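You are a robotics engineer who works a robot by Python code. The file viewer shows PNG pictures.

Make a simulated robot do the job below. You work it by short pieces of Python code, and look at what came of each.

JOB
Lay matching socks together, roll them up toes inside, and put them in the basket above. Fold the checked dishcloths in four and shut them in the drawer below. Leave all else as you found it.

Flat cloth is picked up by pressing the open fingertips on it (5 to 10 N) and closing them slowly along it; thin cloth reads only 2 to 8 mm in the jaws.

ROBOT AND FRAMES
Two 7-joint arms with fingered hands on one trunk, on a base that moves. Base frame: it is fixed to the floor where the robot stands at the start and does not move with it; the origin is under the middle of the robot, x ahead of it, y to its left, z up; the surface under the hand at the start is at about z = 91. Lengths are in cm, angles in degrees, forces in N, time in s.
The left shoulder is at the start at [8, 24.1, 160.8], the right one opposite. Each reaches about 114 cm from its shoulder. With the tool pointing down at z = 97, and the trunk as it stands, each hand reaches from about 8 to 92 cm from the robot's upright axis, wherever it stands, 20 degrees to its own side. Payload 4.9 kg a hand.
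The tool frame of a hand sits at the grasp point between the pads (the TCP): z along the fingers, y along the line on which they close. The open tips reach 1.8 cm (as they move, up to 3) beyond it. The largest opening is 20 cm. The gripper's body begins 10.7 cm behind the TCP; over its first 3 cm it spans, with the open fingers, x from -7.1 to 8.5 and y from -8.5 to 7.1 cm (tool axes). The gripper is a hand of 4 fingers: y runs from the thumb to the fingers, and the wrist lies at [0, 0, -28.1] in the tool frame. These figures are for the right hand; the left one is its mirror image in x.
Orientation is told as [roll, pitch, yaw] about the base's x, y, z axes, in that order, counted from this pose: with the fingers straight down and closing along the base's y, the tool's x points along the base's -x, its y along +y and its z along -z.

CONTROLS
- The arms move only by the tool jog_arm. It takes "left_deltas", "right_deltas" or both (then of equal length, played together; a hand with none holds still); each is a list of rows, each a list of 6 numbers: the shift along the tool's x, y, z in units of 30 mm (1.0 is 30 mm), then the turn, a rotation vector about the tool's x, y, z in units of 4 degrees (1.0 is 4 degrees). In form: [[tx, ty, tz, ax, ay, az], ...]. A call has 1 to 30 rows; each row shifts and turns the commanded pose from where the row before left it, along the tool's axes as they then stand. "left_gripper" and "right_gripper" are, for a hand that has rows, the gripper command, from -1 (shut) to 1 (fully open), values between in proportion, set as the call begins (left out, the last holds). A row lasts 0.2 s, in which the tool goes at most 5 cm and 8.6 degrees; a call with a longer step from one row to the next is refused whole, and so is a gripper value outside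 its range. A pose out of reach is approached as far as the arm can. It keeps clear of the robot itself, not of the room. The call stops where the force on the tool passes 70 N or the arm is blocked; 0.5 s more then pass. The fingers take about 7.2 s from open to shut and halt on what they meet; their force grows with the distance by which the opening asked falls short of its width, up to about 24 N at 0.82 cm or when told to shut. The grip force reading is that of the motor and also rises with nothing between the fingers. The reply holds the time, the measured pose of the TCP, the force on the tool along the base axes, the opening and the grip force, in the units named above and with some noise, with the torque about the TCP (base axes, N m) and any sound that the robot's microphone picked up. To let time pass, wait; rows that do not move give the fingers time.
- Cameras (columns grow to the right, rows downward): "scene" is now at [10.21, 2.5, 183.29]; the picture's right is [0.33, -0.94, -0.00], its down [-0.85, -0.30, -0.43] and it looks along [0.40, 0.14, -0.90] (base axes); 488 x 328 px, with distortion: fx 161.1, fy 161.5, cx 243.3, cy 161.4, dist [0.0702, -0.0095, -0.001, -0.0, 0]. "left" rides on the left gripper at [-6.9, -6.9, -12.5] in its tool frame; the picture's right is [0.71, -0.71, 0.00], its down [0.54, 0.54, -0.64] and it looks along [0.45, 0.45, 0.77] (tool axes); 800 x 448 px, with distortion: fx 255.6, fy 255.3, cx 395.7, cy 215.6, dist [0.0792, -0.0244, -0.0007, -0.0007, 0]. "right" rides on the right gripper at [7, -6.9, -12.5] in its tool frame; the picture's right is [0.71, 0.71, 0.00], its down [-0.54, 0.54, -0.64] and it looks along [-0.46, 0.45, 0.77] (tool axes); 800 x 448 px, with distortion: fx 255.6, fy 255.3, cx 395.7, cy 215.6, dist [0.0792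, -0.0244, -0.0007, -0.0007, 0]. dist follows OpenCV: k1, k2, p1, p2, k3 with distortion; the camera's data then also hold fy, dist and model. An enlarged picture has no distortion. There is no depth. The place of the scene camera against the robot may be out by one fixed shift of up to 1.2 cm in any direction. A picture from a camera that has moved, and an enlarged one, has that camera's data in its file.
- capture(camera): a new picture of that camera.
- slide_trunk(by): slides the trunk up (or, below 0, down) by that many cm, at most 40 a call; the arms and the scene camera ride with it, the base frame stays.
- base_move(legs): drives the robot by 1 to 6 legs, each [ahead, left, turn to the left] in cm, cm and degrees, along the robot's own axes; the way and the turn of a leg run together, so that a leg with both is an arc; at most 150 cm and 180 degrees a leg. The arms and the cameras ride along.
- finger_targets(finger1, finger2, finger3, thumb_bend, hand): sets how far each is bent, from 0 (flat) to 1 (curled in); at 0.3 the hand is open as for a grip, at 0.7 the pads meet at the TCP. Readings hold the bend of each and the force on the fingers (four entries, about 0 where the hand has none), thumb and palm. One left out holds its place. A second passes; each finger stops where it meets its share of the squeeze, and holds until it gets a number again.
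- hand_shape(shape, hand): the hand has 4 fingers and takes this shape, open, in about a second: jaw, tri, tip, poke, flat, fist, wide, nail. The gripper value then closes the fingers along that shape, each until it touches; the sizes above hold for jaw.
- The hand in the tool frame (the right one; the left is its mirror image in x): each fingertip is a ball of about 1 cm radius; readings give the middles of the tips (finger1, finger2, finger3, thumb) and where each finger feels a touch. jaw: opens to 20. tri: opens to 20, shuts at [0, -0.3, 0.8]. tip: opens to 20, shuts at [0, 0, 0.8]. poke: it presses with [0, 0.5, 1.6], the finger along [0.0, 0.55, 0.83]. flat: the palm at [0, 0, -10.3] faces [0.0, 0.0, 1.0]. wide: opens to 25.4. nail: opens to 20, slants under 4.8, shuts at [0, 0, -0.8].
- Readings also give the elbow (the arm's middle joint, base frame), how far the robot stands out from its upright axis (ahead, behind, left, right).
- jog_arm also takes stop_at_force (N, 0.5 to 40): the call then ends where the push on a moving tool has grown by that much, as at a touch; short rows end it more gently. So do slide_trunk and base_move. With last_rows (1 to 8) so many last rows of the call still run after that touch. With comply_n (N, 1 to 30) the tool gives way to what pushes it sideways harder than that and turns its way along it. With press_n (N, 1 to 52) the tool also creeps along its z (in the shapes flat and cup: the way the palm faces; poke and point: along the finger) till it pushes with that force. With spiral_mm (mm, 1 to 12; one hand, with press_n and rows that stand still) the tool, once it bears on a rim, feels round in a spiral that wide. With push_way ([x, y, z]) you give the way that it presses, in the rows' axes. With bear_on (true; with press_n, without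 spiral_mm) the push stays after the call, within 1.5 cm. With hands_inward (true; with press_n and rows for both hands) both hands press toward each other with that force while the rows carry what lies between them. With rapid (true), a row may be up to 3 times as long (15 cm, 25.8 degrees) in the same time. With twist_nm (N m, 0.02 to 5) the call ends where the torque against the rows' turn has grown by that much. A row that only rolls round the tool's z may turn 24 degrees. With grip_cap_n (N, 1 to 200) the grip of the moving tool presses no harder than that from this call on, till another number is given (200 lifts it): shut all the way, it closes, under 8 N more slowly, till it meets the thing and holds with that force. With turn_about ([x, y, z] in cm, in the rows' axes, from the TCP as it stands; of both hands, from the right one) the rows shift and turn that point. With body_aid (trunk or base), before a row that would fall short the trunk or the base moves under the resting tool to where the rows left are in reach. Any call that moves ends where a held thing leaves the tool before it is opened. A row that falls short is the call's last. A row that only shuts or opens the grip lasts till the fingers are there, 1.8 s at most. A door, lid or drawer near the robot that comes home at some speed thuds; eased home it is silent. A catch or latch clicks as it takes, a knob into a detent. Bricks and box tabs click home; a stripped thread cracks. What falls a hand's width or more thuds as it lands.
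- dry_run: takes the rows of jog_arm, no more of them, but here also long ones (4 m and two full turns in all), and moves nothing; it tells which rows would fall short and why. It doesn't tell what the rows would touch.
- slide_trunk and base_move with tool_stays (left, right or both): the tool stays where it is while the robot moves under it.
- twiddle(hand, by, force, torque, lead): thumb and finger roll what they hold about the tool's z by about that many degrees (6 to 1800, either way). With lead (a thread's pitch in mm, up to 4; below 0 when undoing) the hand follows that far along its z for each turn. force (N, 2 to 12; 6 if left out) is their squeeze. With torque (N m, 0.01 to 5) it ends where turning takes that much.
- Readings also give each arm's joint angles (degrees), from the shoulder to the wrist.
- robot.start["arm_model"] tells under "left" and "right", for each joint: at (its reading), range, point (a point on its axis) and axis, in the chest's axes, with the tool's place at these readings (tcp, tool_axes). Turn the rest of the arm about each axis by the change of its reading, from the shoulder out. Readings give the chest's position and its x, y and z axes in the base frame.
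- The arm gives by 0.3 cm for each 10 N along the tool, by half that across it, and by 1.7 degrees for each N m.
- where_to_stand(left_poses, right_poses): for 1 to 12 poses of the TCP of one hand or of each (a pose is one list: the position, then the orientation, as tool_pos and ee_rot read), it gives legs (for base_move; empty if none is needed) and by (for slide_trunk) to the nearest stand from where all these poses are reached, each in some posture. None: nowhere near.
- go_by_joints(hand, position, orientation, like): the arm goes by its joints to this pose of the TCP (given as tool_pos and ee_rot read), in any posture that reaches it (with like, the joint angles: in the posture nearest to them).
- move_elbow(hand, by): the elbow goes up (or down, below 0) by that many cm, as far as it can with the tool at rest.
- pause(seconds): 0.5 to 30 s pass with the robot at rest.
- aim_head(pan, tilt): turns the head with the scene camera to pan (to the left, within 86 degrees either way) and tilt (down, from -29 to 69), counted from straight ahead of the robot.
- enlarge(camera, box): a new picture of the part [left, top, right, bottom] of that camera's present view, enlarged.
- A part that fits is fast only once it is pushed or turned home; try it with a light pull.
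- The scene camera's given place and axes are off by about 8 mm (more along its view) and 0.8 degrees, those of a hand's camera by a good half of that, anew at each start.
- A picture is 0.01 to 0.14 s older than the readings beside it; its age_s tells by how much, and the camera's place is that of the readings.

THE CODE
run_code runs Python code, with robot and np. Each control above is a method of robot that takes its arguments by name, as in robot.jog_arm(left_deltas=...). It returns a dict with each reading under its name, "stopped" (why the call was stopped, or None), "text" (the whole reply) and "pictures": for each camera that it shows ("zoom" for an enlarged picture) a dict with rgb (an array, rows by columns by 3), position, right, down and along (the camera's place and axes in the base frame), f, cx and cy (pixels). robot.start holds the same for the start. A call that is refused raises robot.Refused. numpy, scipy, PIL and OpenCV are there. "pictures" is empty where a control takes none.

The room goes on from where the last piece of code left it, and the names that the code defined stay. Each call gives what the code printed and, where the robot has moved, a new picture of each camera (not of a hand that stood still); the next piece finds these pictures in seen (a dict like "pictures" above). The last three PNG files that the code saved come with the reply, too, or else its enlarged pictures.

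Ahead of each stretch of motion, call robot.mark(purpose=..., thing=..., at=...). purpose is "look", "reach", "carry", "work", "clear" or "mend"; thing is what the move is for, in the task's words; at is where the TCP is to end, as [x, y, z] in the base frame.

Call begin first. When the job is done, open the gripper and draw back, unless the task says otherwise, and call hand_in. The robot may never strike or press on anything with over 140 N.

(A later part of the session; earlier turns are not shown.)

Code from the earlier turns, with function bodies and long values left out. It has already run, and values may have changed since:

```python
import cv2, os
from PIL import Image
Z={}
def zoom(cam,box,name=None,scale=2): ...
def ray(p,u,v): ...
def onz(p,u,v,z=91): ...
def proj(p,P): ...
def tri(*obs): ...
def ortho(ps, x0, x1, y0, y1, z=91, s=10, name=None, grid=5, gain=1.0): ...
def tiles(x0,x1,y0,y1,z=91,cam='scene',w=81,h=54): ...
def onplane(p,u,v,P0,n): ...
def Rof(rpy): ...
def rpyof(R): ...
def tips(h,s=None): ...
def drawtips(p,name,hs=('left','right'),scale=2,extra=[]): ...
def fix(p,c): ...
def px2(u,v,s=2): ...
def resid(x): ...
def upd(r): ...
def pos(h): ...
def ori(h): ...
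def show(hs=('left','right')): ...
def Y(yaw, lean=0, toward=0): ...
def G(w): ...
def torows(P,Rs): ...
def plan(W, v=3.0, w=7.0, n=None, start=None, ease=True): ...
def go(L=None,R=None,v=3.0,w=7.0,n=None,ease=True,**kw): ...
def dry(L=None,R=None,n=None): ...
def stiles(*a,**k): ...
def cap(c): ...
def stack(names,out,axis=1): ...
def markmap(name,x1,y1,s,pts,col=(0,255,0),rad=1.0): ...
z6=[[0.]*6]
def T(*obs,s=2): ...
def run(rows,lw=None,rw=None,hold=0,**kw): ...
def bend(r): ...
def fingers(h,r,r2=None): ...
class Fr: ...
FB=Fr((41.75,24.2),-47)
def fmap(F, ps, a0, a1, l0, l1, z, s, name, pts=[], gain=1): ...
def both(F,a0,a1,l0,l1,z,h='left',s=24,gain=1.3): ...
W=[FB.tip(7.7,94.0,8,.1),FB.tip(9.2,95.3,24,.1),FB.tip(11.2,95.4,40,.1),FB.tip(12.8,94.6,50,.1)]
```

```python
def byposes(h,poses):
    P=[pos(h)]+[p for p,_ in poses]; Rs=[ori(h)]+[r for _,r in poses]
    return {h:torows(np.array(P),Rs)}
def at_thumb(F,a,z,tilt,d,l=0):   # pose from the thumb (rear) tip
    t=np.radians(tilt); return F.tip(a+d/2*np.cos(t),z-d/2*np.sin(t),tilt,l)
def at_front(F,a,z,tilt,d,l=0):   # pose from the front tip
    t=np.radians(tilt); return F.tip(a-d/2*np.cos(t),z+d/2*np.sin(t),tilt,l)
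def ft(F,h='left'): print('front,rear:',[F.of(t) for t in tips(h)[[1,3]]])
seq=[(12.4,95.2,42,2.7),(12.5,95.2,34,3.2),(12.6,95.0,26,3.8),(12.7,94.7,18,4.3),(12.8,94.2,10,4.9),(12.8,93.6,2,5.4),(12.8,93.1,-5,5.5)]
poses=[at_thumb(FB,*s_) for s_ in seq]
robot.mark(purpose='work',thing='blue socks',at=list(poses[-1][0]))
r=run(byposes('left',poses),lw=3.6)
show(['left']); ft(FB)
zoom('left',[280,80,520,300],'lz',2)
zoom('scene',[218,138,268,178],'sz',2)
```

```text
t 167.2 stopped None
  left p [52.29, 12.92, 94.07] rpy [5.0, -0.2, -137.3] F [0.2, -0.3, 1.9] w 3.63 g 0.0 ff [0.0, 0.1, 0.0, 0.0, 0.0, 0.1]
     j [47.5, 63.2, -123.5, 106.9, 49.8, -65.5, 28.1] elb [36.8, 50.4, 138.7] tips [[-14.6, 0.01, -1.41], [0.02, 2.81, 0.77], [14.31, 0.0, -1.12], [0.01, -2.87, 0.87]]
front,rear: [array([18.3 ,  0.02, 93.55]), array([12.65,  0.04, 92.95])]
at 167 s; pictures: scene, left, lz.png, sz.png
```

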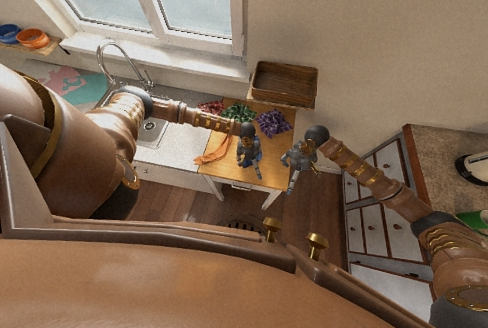

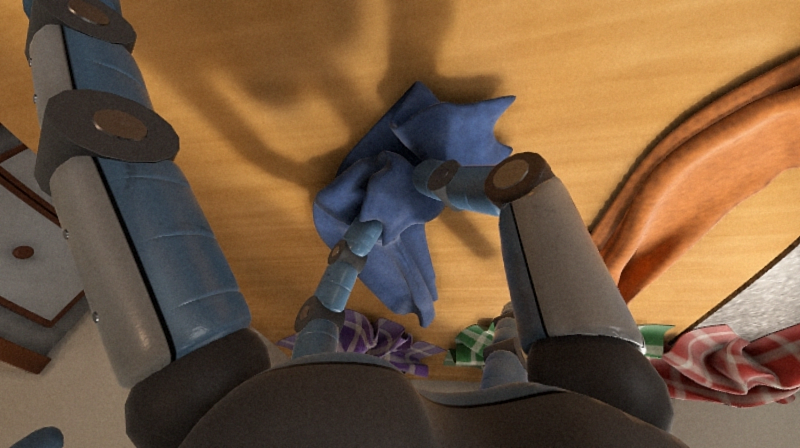

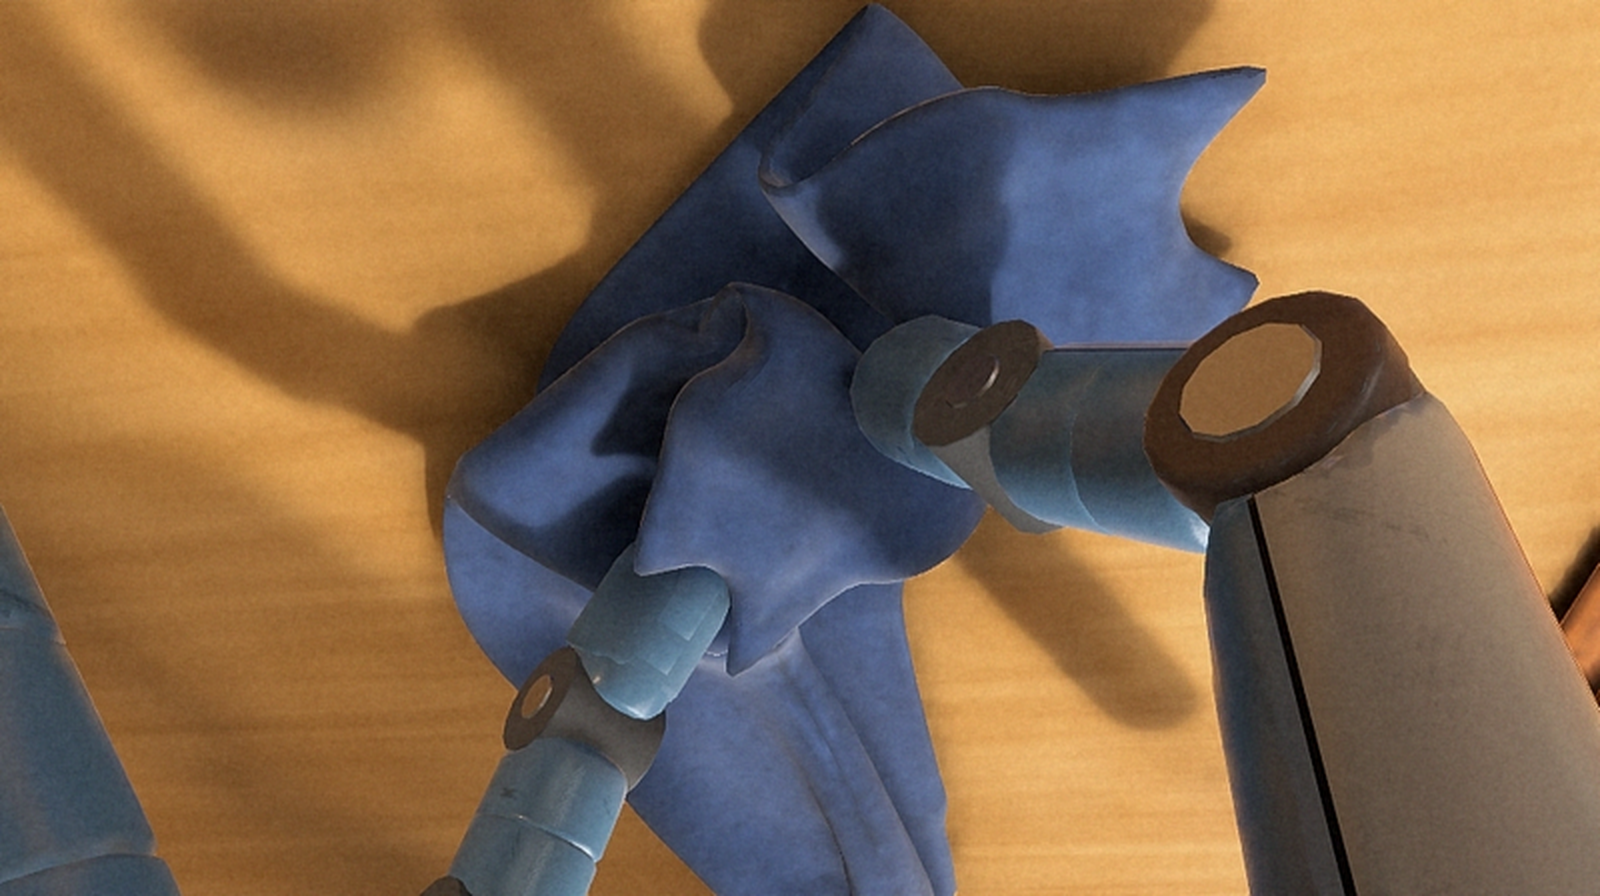

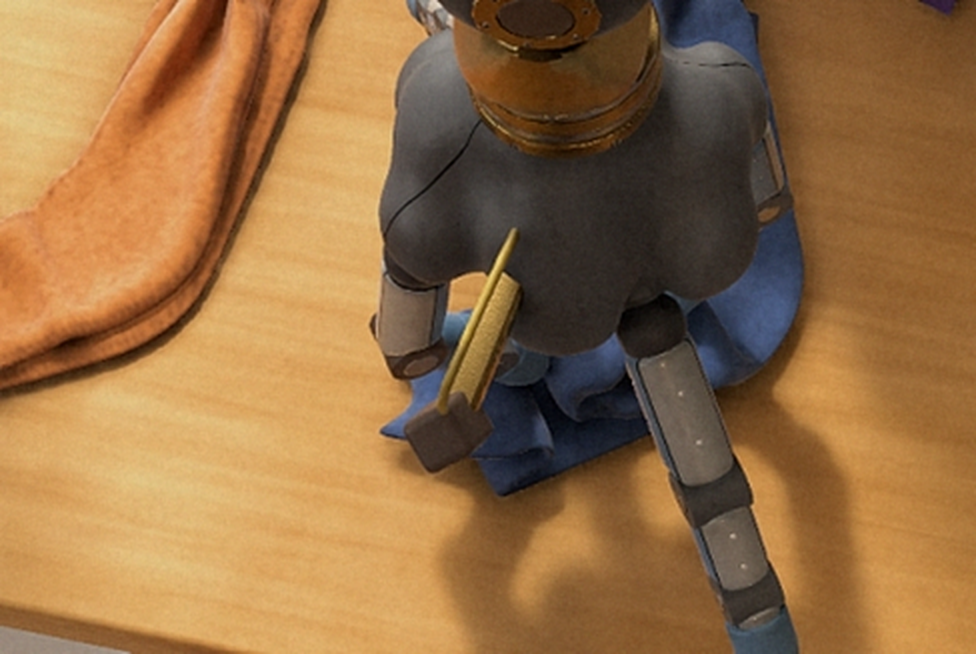

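```python
print('horn out',T(('lz',1266,70),('sz',380,433)),'fold',T(('lz',872,5),('sz',502,497)),'fold2',T(('lz',762,183),('sz',552,455)))
robot.mark(purpose='mend',thing='blue socks',at=list(FB.tip(6,97,-20)[0]))
r=go(L=[at_front(FB,18.8,93.9,12,5.6),at_front(FB,20.5,95.5,12,5.6),FB.tip(16,99,0),FB.tip(6.5,98,-25)],v=1.6,w=6)
show(['left']); ft(FB)
zoom('left',[280,80,520,340],'lz',2)
zoom('scene',[218,132,278,178],'sz',2)
both(FB,-2,28,-8,12,92.3,s=22)
```

```text
horn out (array([46.2 , 18.76, 92.44]), [0.28, 0.28]) fold (array([47.15, 14.24, 86.97]), [0.12, 0.12]) fold2 (array([47.85, 12.6 , 91.54]), [0.34, 0.34])
t 171.4 stopped None
  left p [45.99, 19.72, 98.73] rpy [25.0, -0.1, -136.9] F [-0.5, -1.4, -0.2] w 3.63 g 0.0 ff [0.1, 0.0, 0.1, 0.1, 0.0, 0.0]
     j [76.3, 67.2, -136.6, 125.1, 30.5, -47.8, 26.3] elb [20.3, 62.3, 140.7] tips [[-14.6, 0.01, -1.41], [0.02, 2.81, 0.77], [14.31, 0.0, -1.12], [0.01, -2.87, 0.87]]
front,rear: [array([ 9.04,  0.07, 99.22]), array([ 3.93,  0.05, 96.73])]
at 171 s; pictures: scene, left, lz.png, sz.png, o.png
```

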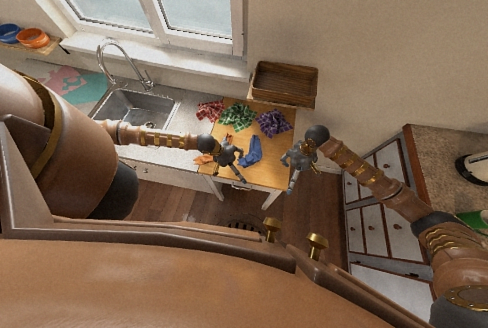

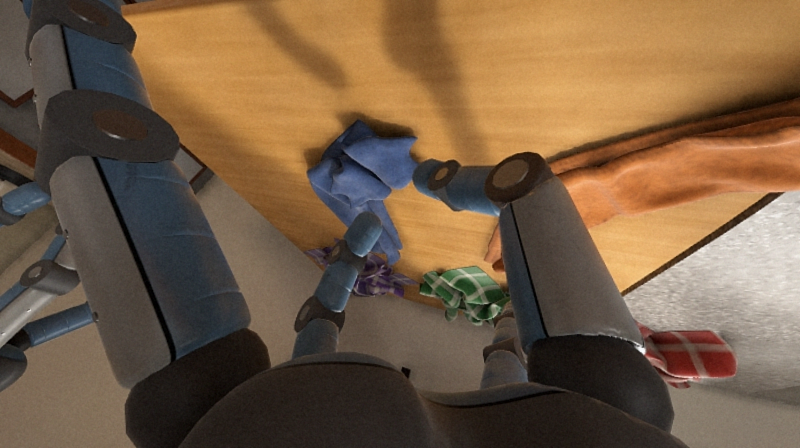

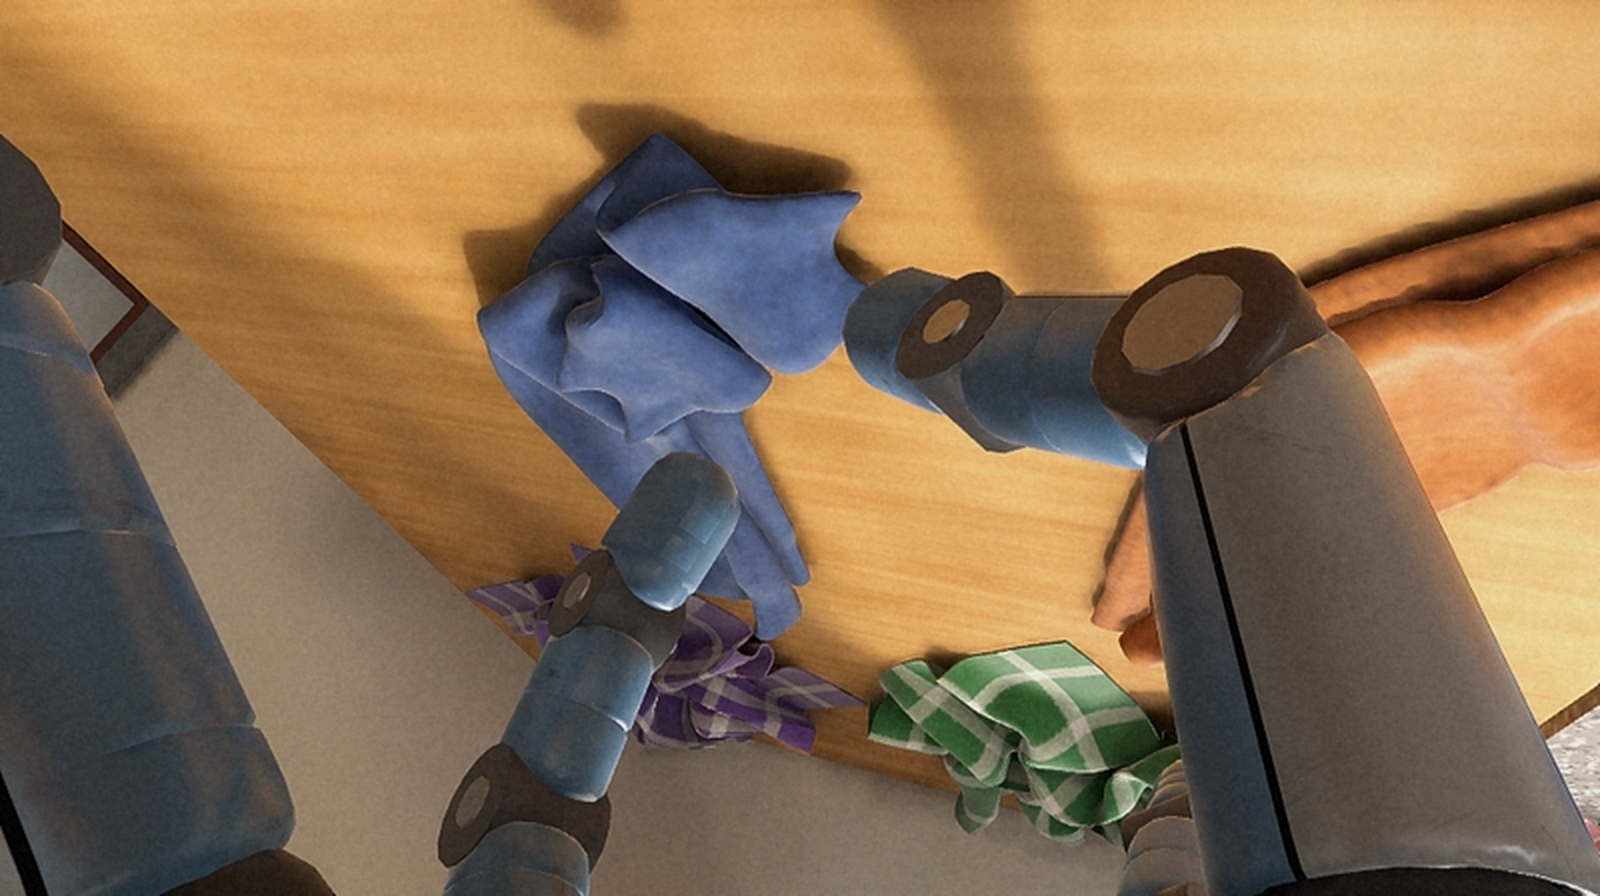

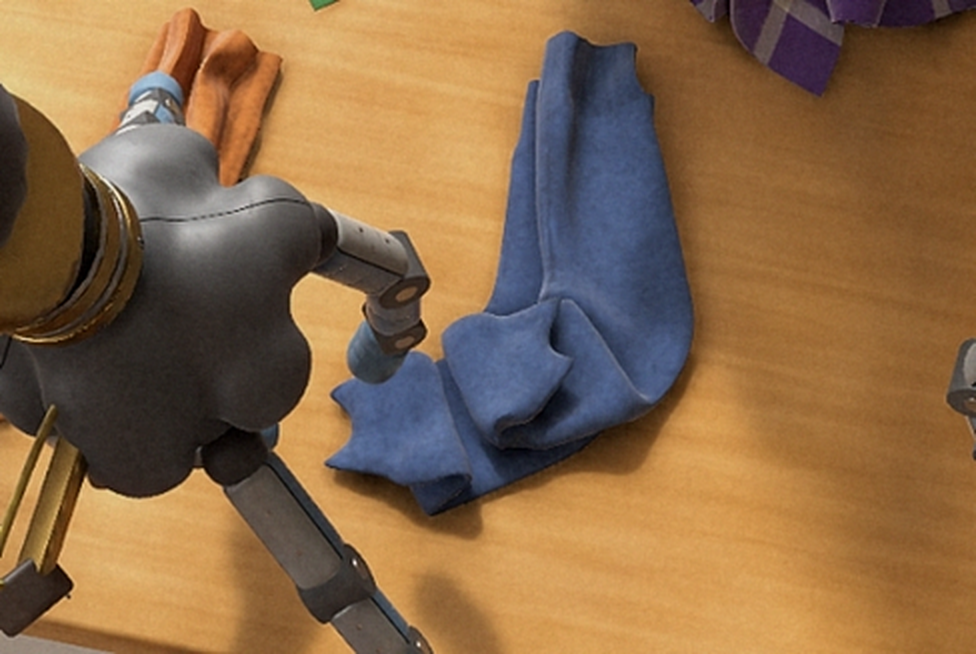

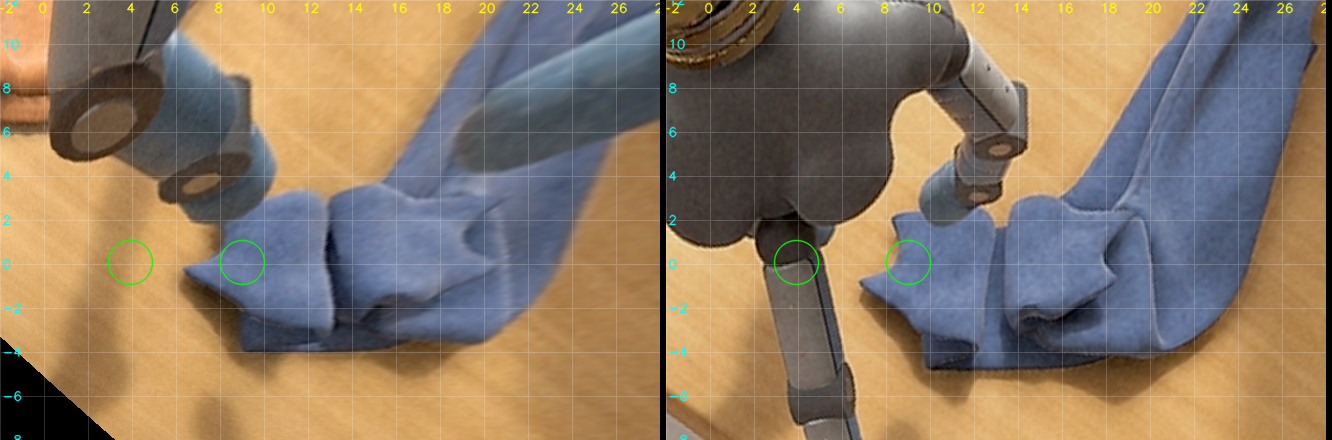

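```python
def TF(F,*obs):
    X,e=T(*obs); return F.of(X),e
for n,a,b in [('horn out',(860,194),(326,465)),('notch',(834,240),(352,430)),('fold1 corner',(659,135),(431,515)),('fold2 corner',(598,225),(468,485)),('up horn out',(560,390),(573,359)),('up horn in',(628,442),(559,299)),('up fold in',(772,385),(445,330)),('pleat out',(478,318),(655,403))]:
    print(n,TF(FB,('lz',*a),('sz',*b)))
zoom('left',[335,100,435,190],'lz2',2)
```

```text
horn out (array([ 6.94, -0.19, 91.42]), [0.32, 0.32])
notch (array([ 8.62,  0.73, 91.28]), [0.14, 0.14])
fold1 corner (array([10.26, -3.91, 90.89]), [0.33, 0.33])
fold2 corner (array([11.91, -3.85, 92.79]), [0.46, 0.46])
up horn out (array([18.16, -0.92, 93.65]), [0.27, 0.27])
up horn in (array([18.9 ,  2.02, 93.37]), [0.25, 0.25])
up fold in (array([14.15,  3.5 , 91.57]), [0.29, 0.29])
pleat out (array([21.04, -3.51, 91.63]), [0.19, 0.19])
at 171 s; pictures: lz2.png
```

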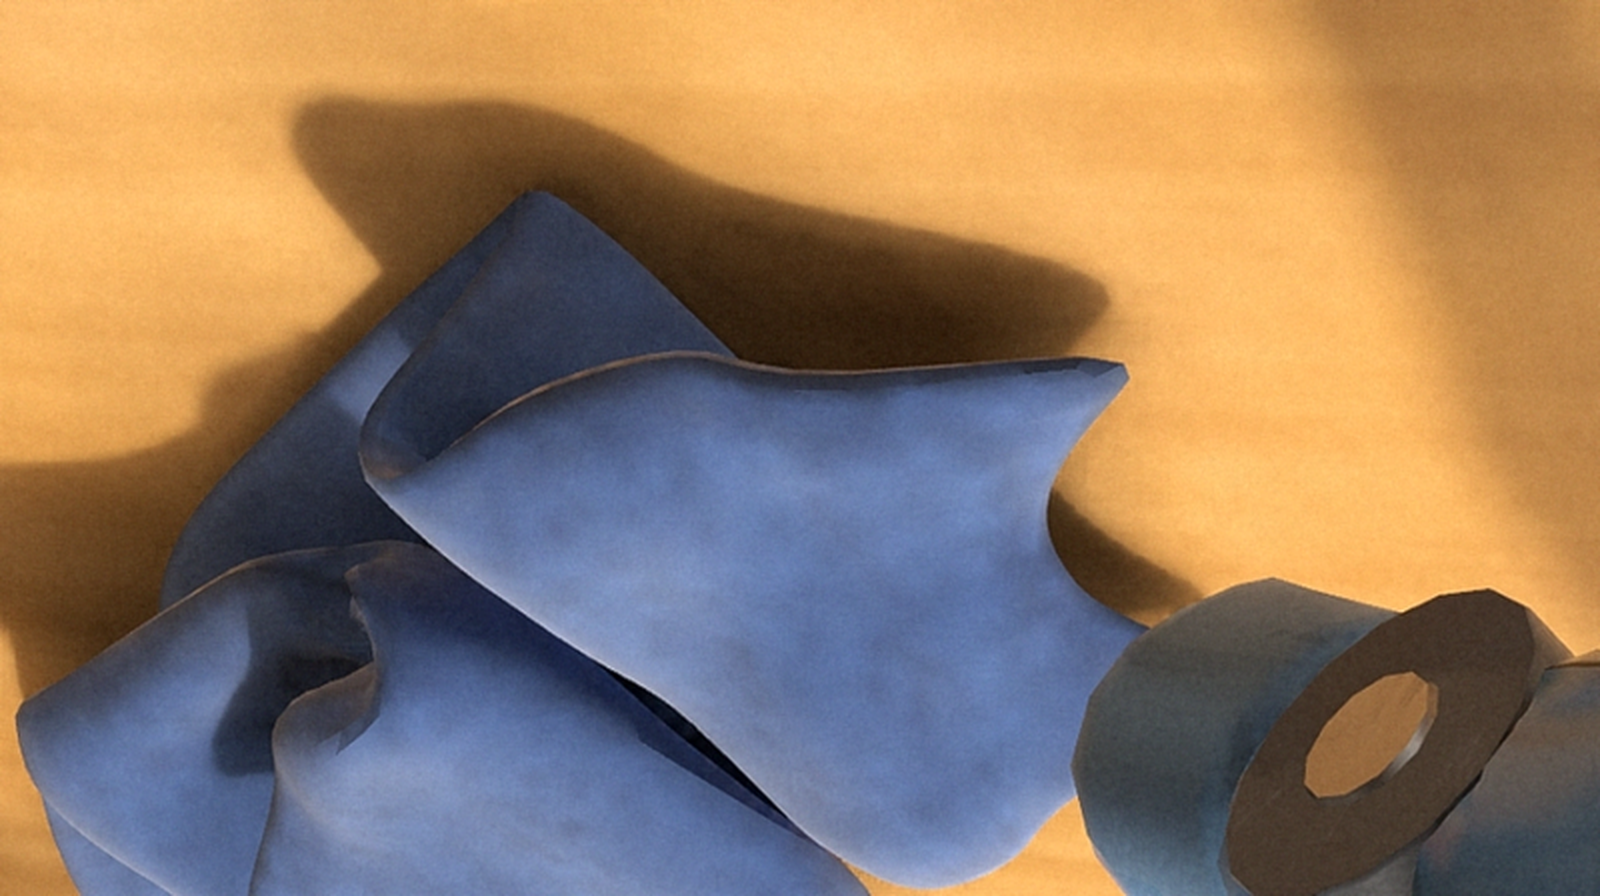

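```python
robot.mark(purpose='mend',thing='blue socks',at=list(FB.tip(8.4,92.5,-4)[0]))
r=go(L=[at_front(FB,11.0,96.5,-10,5.65,0.0),at_front(FB,11.2,94.5,-5,5.65,0.0),at_front(FB,11.2,92.7,-4,5.65,0.0)],v=1.2,w=6)
show(['left']); ft(FB)
zoom('left',[320,110,480,260],'lz',2)
```

```text
t 173.2 stopped None
  left p [47.45, 18.01, 93.33] rpy [4.0, 0.3, -136.9] F [-0.4, -0.2, 3.0] w 3.63 g 0.1 ff [0.0, 0.0, 0.0, 0.0, 0.1, 0.1]
     j [55.7, 64.3, -129.6, 112.8, 45.6, -65.4, 28.7] elb [32.7, 54.6, 139.0] tips [[-14.6, 0.01, -1.41], [0.02, 2.81, 0.77], [14.31, 0.0, -1.12], [0.01, -2.87, 0.87]]
front,rear: [array([11.27, -0.02, 92.76]), array([ 5.61, -0.04, 92.26])]
at 173 s; pictures: scene, left, lz.png
```

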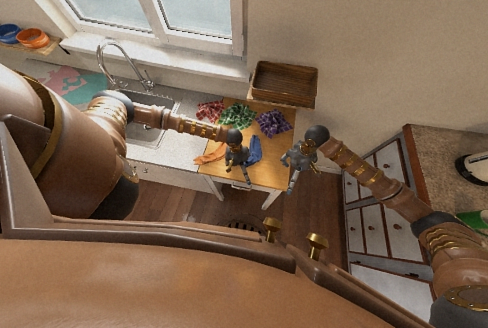

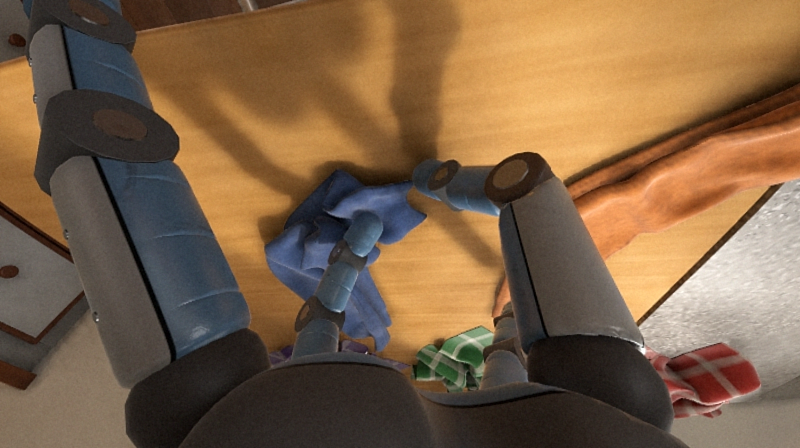

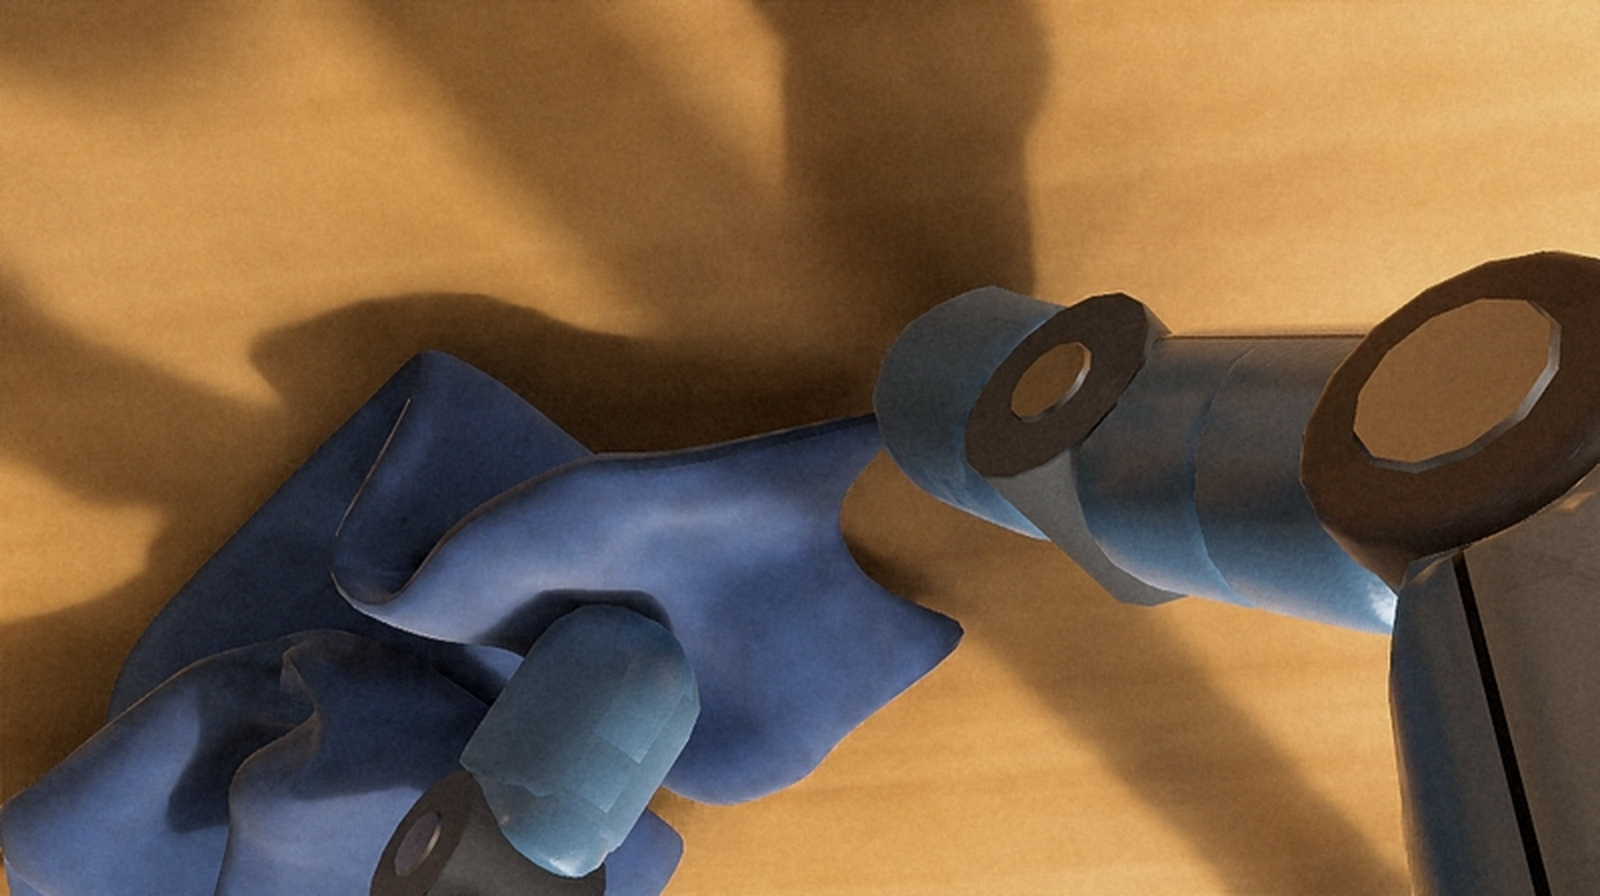

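```python
for n,(u,v) in dict(hin=(962,628),notch=(840,520),hout=(885,420),foldcorner=(428,350)).items():
    print(n,[FB.of(onz(Z['lz'],*px2(u,v),z)) for z in (91.7,92.3,92.9,93.5)])
for n,(u,v) in dict(notch=(1048,515),hout=(1128,368),foldcorner=(537,190)).items():
    print('before',n,[FB.of(onz(Z['lz2'],*px2(u,v),z)) for z in (91.7,92.3,92.9)])
print(TF(FB,('lz',428,350),('lz2',537,190)))
```

```text
hin [array([ 8.33,  2.97, 91.7 ]), array([ 7.98,  2.52, 92.3 ]), array([ 7.64,  2.08, 92.9 ]), array([ 7.3 ,  1.63, 93.5 ])]
notch [array([ 8.26,  0.77, 91.7 ]), array([ 7.92,  0.43, 92.3 ]), array([ 7.58,  0.08, 92.9 ]), array([ 7.24, -0.27, 93.5 ])]
hout [array([ 6.97,  0.11, 91.7 ]), array([ 6.69, -0.21, 92.3 ]), array([ 6.41, -0.53, 92.9 ]), array([ 6.13, -0.84, 93.5 ])]
foldcorner [array([ 9.85, -3.79, 91.7 ]), array([ 9.44, -3.94, 92.3 ]), array([ 9.03, -4.08, 92.9 ]), array([ 8.62, -4.22, 93.5 ])]
before notch [array([ 8.4 ,  0.81, 91.7 ]), array([ 7.86,  0.51, 92.3 ]), array([ 7.32,  0.21, 92.9 ])]
before hout [array([ 6.77,  0.08, 91.7 ]), array([ 6.29, -0.19, 92.3 ]), array([ 5.82, -0.46, 92.9 ])]
before foldcorner [array([ 9.64, -3.81, 91.7 ]), array([ 9.05, -3.93, 92.3 ]), array([ 8.46, -4.05, 92.9 ])]
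(array([10.28, -3.66, 91.05]), [0.02, 0.02])
at 173 s; pictures: none, as the robot has not moved
```

```python
W=[at_thumb(FB,5.5,92.4,-18,5.3,-1.2),at_thumb(FB,6.2,92.35,-34,5.0,-3.6),at_thumb(FB,7.8,92.28,-42,4.6,-3.6),at_thumb(FB,8.6,92.28,-42,4.6,-1.8),at_thumb(FB,9.0,92.35,-42,4.6,-0.3)]
r=dry(L=W)
robot.mark(purpose='mend',thing='blue socks',at=list(W[-1][0]))
r=go(L=W,lw=2.7,v=0.9,w=6)
show(['left']); ft(FB)
zoom('left',[320,110,480,260],'lz',2)
zoom('scene',[222,140,262,175],'sz',2)
```

```text
every row is in reach
left fingertips at the last pose, as now bent (base frame): [[37.1, 7.4, 95.5], [50.2, 14.7, 95.7], [58.5, 27.0, 95.2], [47.4, 17.8, 92.0]]
NOTE: stopped in row 6 (left hand): the held thing left the tool; the commanded pose is now the measured one
STOPPED: stopped in row 6 (left hand): the held thing left the tool; the commanded pose is now the measured one
t 174.7 stopped stopped in row 6 (left hand): the held thing left the tool; the commanded pose is now the measured one
  left p [45.03, 17.09, 94.28] rpy [26.2, 0.0, -137.0] F [0.9, -1.3, 1.9] w 2.74 g 0.0 ff [0.0, 0.1, 0.0, 0.0, 0.1, 0.0]
     j [75.4, 61.8, -140.0, 120.4, 23.9, -46.1, 28.6] elb [20.2, 60.1, 136.9] tips [[-14.37, 0.04, -1.13], [0.05, 2.1, 0.71], [14.33, -0.02, -1.08], [0.02, -2.26, 0.74]]
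front,rear: [array([ 9.63, -2.4 , 94.57]), array([ 5.74, -2.43, 92.62])]
at 175 s; pictures: scene, left, lz.png, sz.png
```

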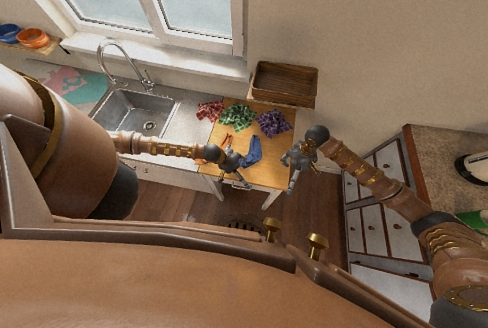

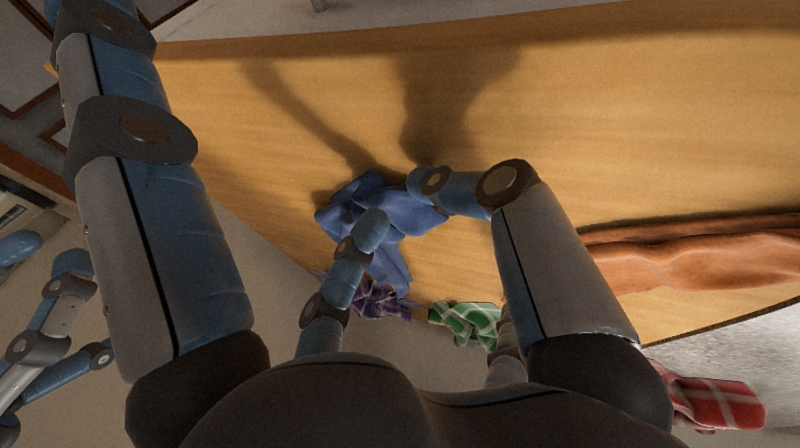

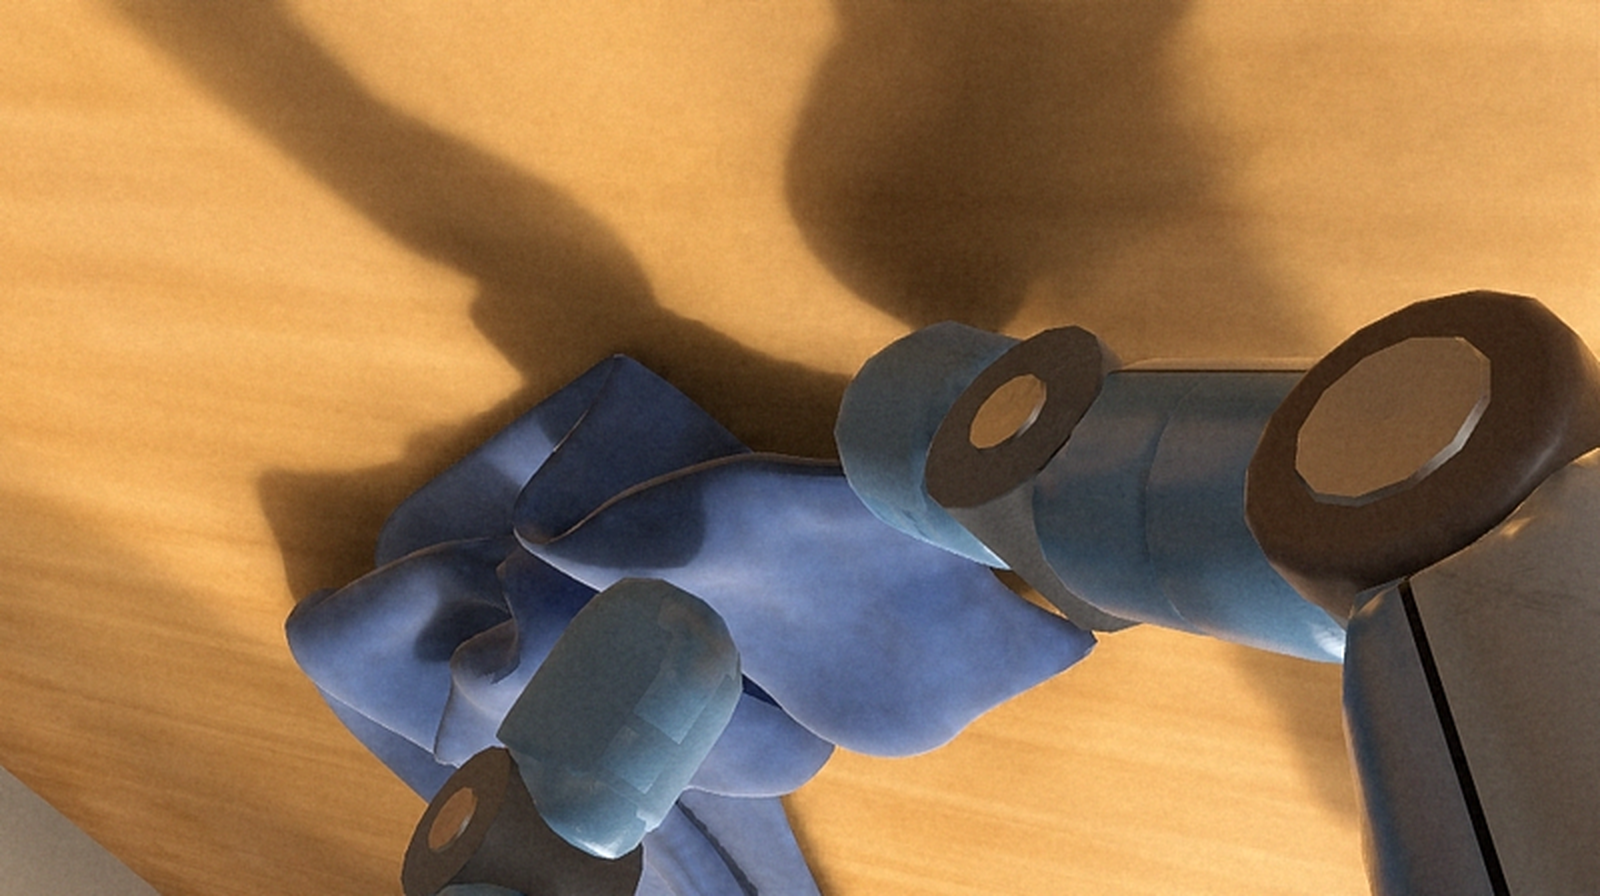

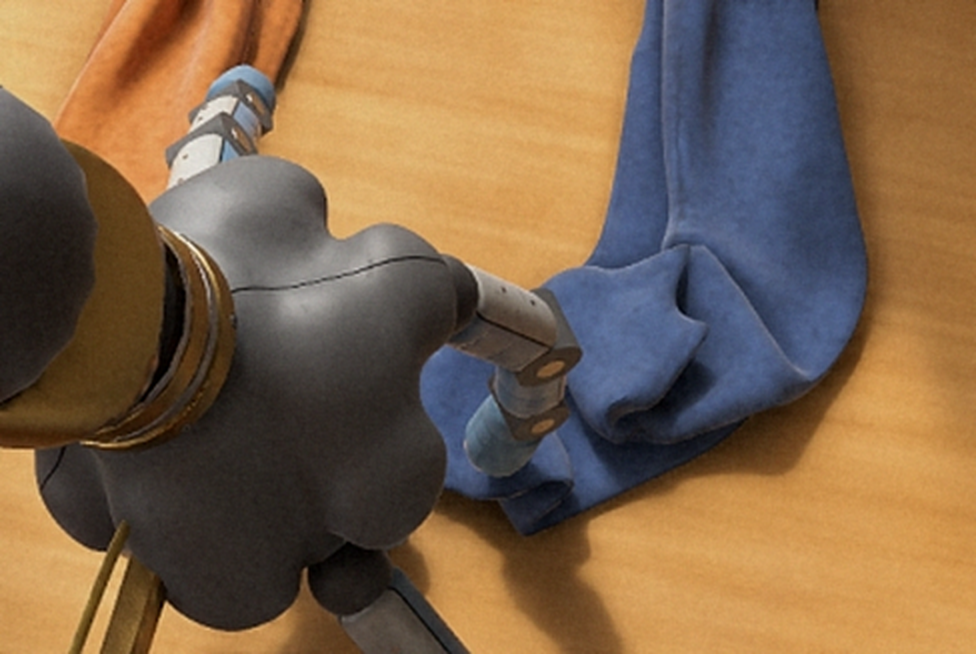

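```python
def thumb_yaw(F,a,l,z,tilt,d,dyaw):
    P=F.O+F.u*a+F.v*l; F2=Fr(P[:2],F.ang+dyaw); return at_thumb(F2,0,z,tilt,d,0)
W=[thumb_yaw(FB,6.9,-3.5,92.35,-38,4.4,10),thumb_yaw(FB,8.2,-2.6,92.27,-42,4.4,18),thumb_yaw(FB,9.1,-0.8,92.35,-42,4.4,18)]
r=go(L=W,v=0.8,w=6)
show(['left']); ft(FB)
zoom('left',[320,110,480,260],'lz',2)
```

```text
t 176.2 stopped None
  left p [45.38, 15.9, 94.36] rpy [38.5, 0.0, -125.5] F [-0.4, -1.5, 0.5] w 2.66 g 0.0 ff [0.0, 0.0, 0.1, 0.0, 0.1, 0.0]
     j [95.9, 51.4, -146.8, 120.5, 7.3, -40.2, 30.0] elb [6.9, 56.9, 130.3] tips [[-14.66, 0.01, -1.31], [0.0, 2.31, 0.86], [14.56, -0.03, -1.36], [0.02, -2.26, 0.74]]
front,rear: [array([10.84, -2.54, 95.12]), array([ 7.26, -3.25, 92.37])]
at 176 s; pictures: scene, left, lz.png
```

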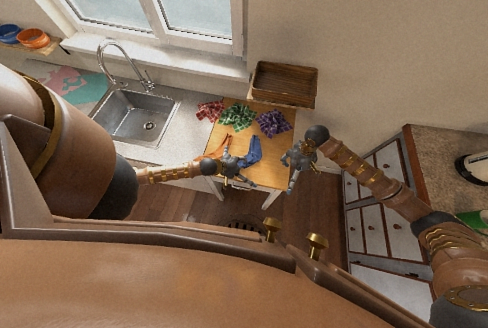

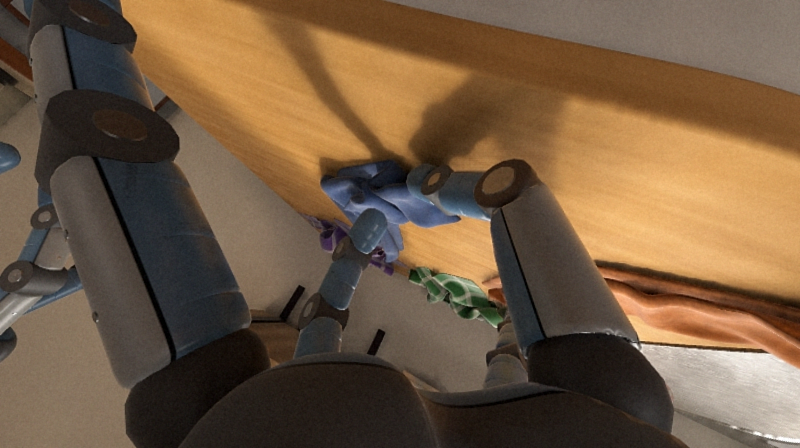

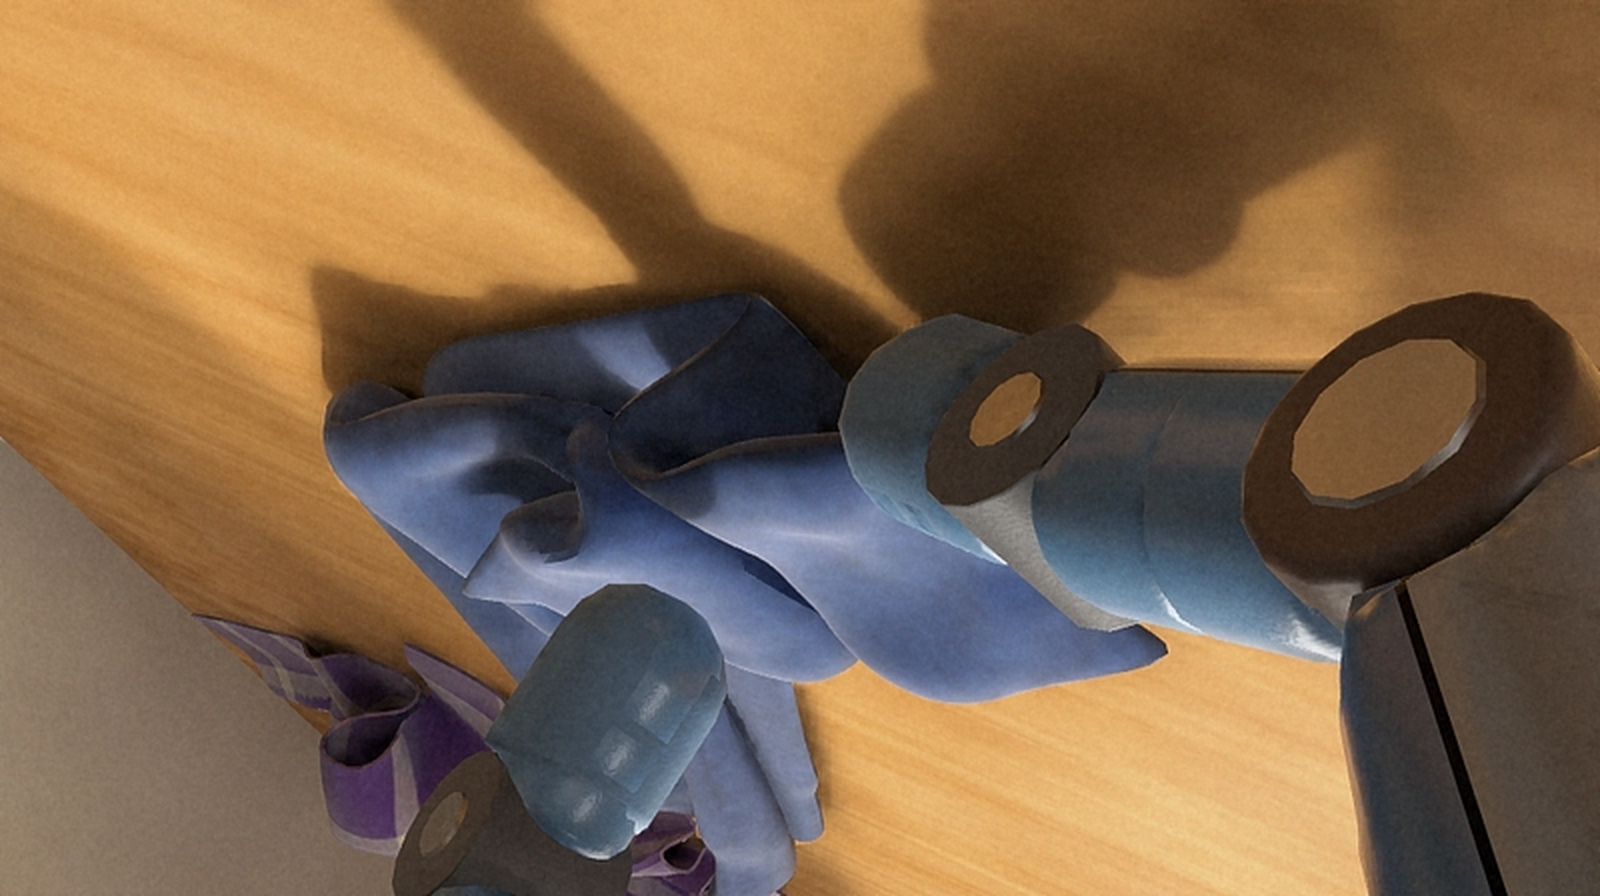

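```python
print(r['text'][-700:]); print([k for k in r.keys() if 'left_' not in k and 'right_' not in k])
r=upd(robot.move_elbow(hand='left',by=7)); show(['left'])
W=[thumb_yaw(FB,8.2,-2.5,92.27,-40,4.55,15),thumb_yaw(FB,9.1,-0.8,92.35,-40,4.55,15)]
r=go(L=W,v=0.8,w=6)
show(['left']); ft(FB)
zoom('left',[320,110,480,260],'lz',2)
```

```text
1, 0.0, 0.09]
right_width: 4.6
right_grip_force: 0.0
right_shape: tip
right_bend: [0.0, 0.61, 0.0, 0.61]
right_finger forces: [0.0, 0.1, 0.0, 0.1, 0.1, 0.0]
right_fingertips: [[14.64, -0.02, -1.28], [-0.02, 3.32, 0.77], [-14.58, 0.03, -1.31], [-0.02, -3.3, 0.79]]
right_joint angles: [54.9, 48.2, -106.4, 117.0, 45.8, -96.7, -24.2]
right_elbow: [30.0, -48.4, 130.2]
left joints allow a turn about the tool's z of: [210.0, -150.0]
trunk travel left (down, up): [-62.6, 21.4]
robot x, y, heading: [-0.13, 0.09, -0.1]
stands out: [66.0, 30.0, 66.0, 57.0]
chest position: [0.49, 0.08, 160.85]
chest axes: [[1.0, -0.0002, -0.003], [0.0002, 1.0, -0.0005], [0.003, 0.0005, 1.0]]
head pan, tilt: [19.4, 64.6]
['stopped', 'text', 'clock', 'left hand out of reach, approached as far as the arm can', "left joints allow a turn about the tool's z of", 'trunk travel left (down, up)', 'robot x, y, heading', 'stands out', 'chest position', 'chest axes', 'head pan, tilt', 'pictures']
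t 176.9 stopped None
  left p [45.36, 15.97, 94.36] rpy [38.5, 0.0, -125.5] F [0.6, -2.4, 0.3] w 2.66 g 0.1 ff [0.0, 0.1, 0.0, 0.1, 0.0, 0.1]
     j [94.2, 52.4, -146.9, 120.6, 6.0, -40.1, 32.9] elb [7.8, 57.5, 130.8] tips [[-14.66, 0.01, -1.31], [0.0, 2.31, 0.86], [14.56, -0.03, -1.36], [0.02, -2.26, 0.74]]
t 178.4 stopped None
  left p [48.33, 16.31, 94.43] rpy [40.0, 0.2, -122.1] F [-0.4, -2.2, 0.3] w 2.66 g 0.0 ff [0.0, 0.1, 0.0, 0.1, 0.1, 0.0]
     j [91.0, 51.9, -144.4, 118.6, 3.1, -40.0, 39.2] elb [9.8, 57.2, 130.6] tips [[-14.66, 0.01, -1.31], [0.0, 2.31, 0.86], [14.56, -0.03, -1.36], [0.02, -2.26, 0.74]]
front,rear: [array([12.5 ,  0.03, 95.26]), array([ 9.04, -0.87, 92.41])]
at 178 s; pictures: scene, left, lz.png
```

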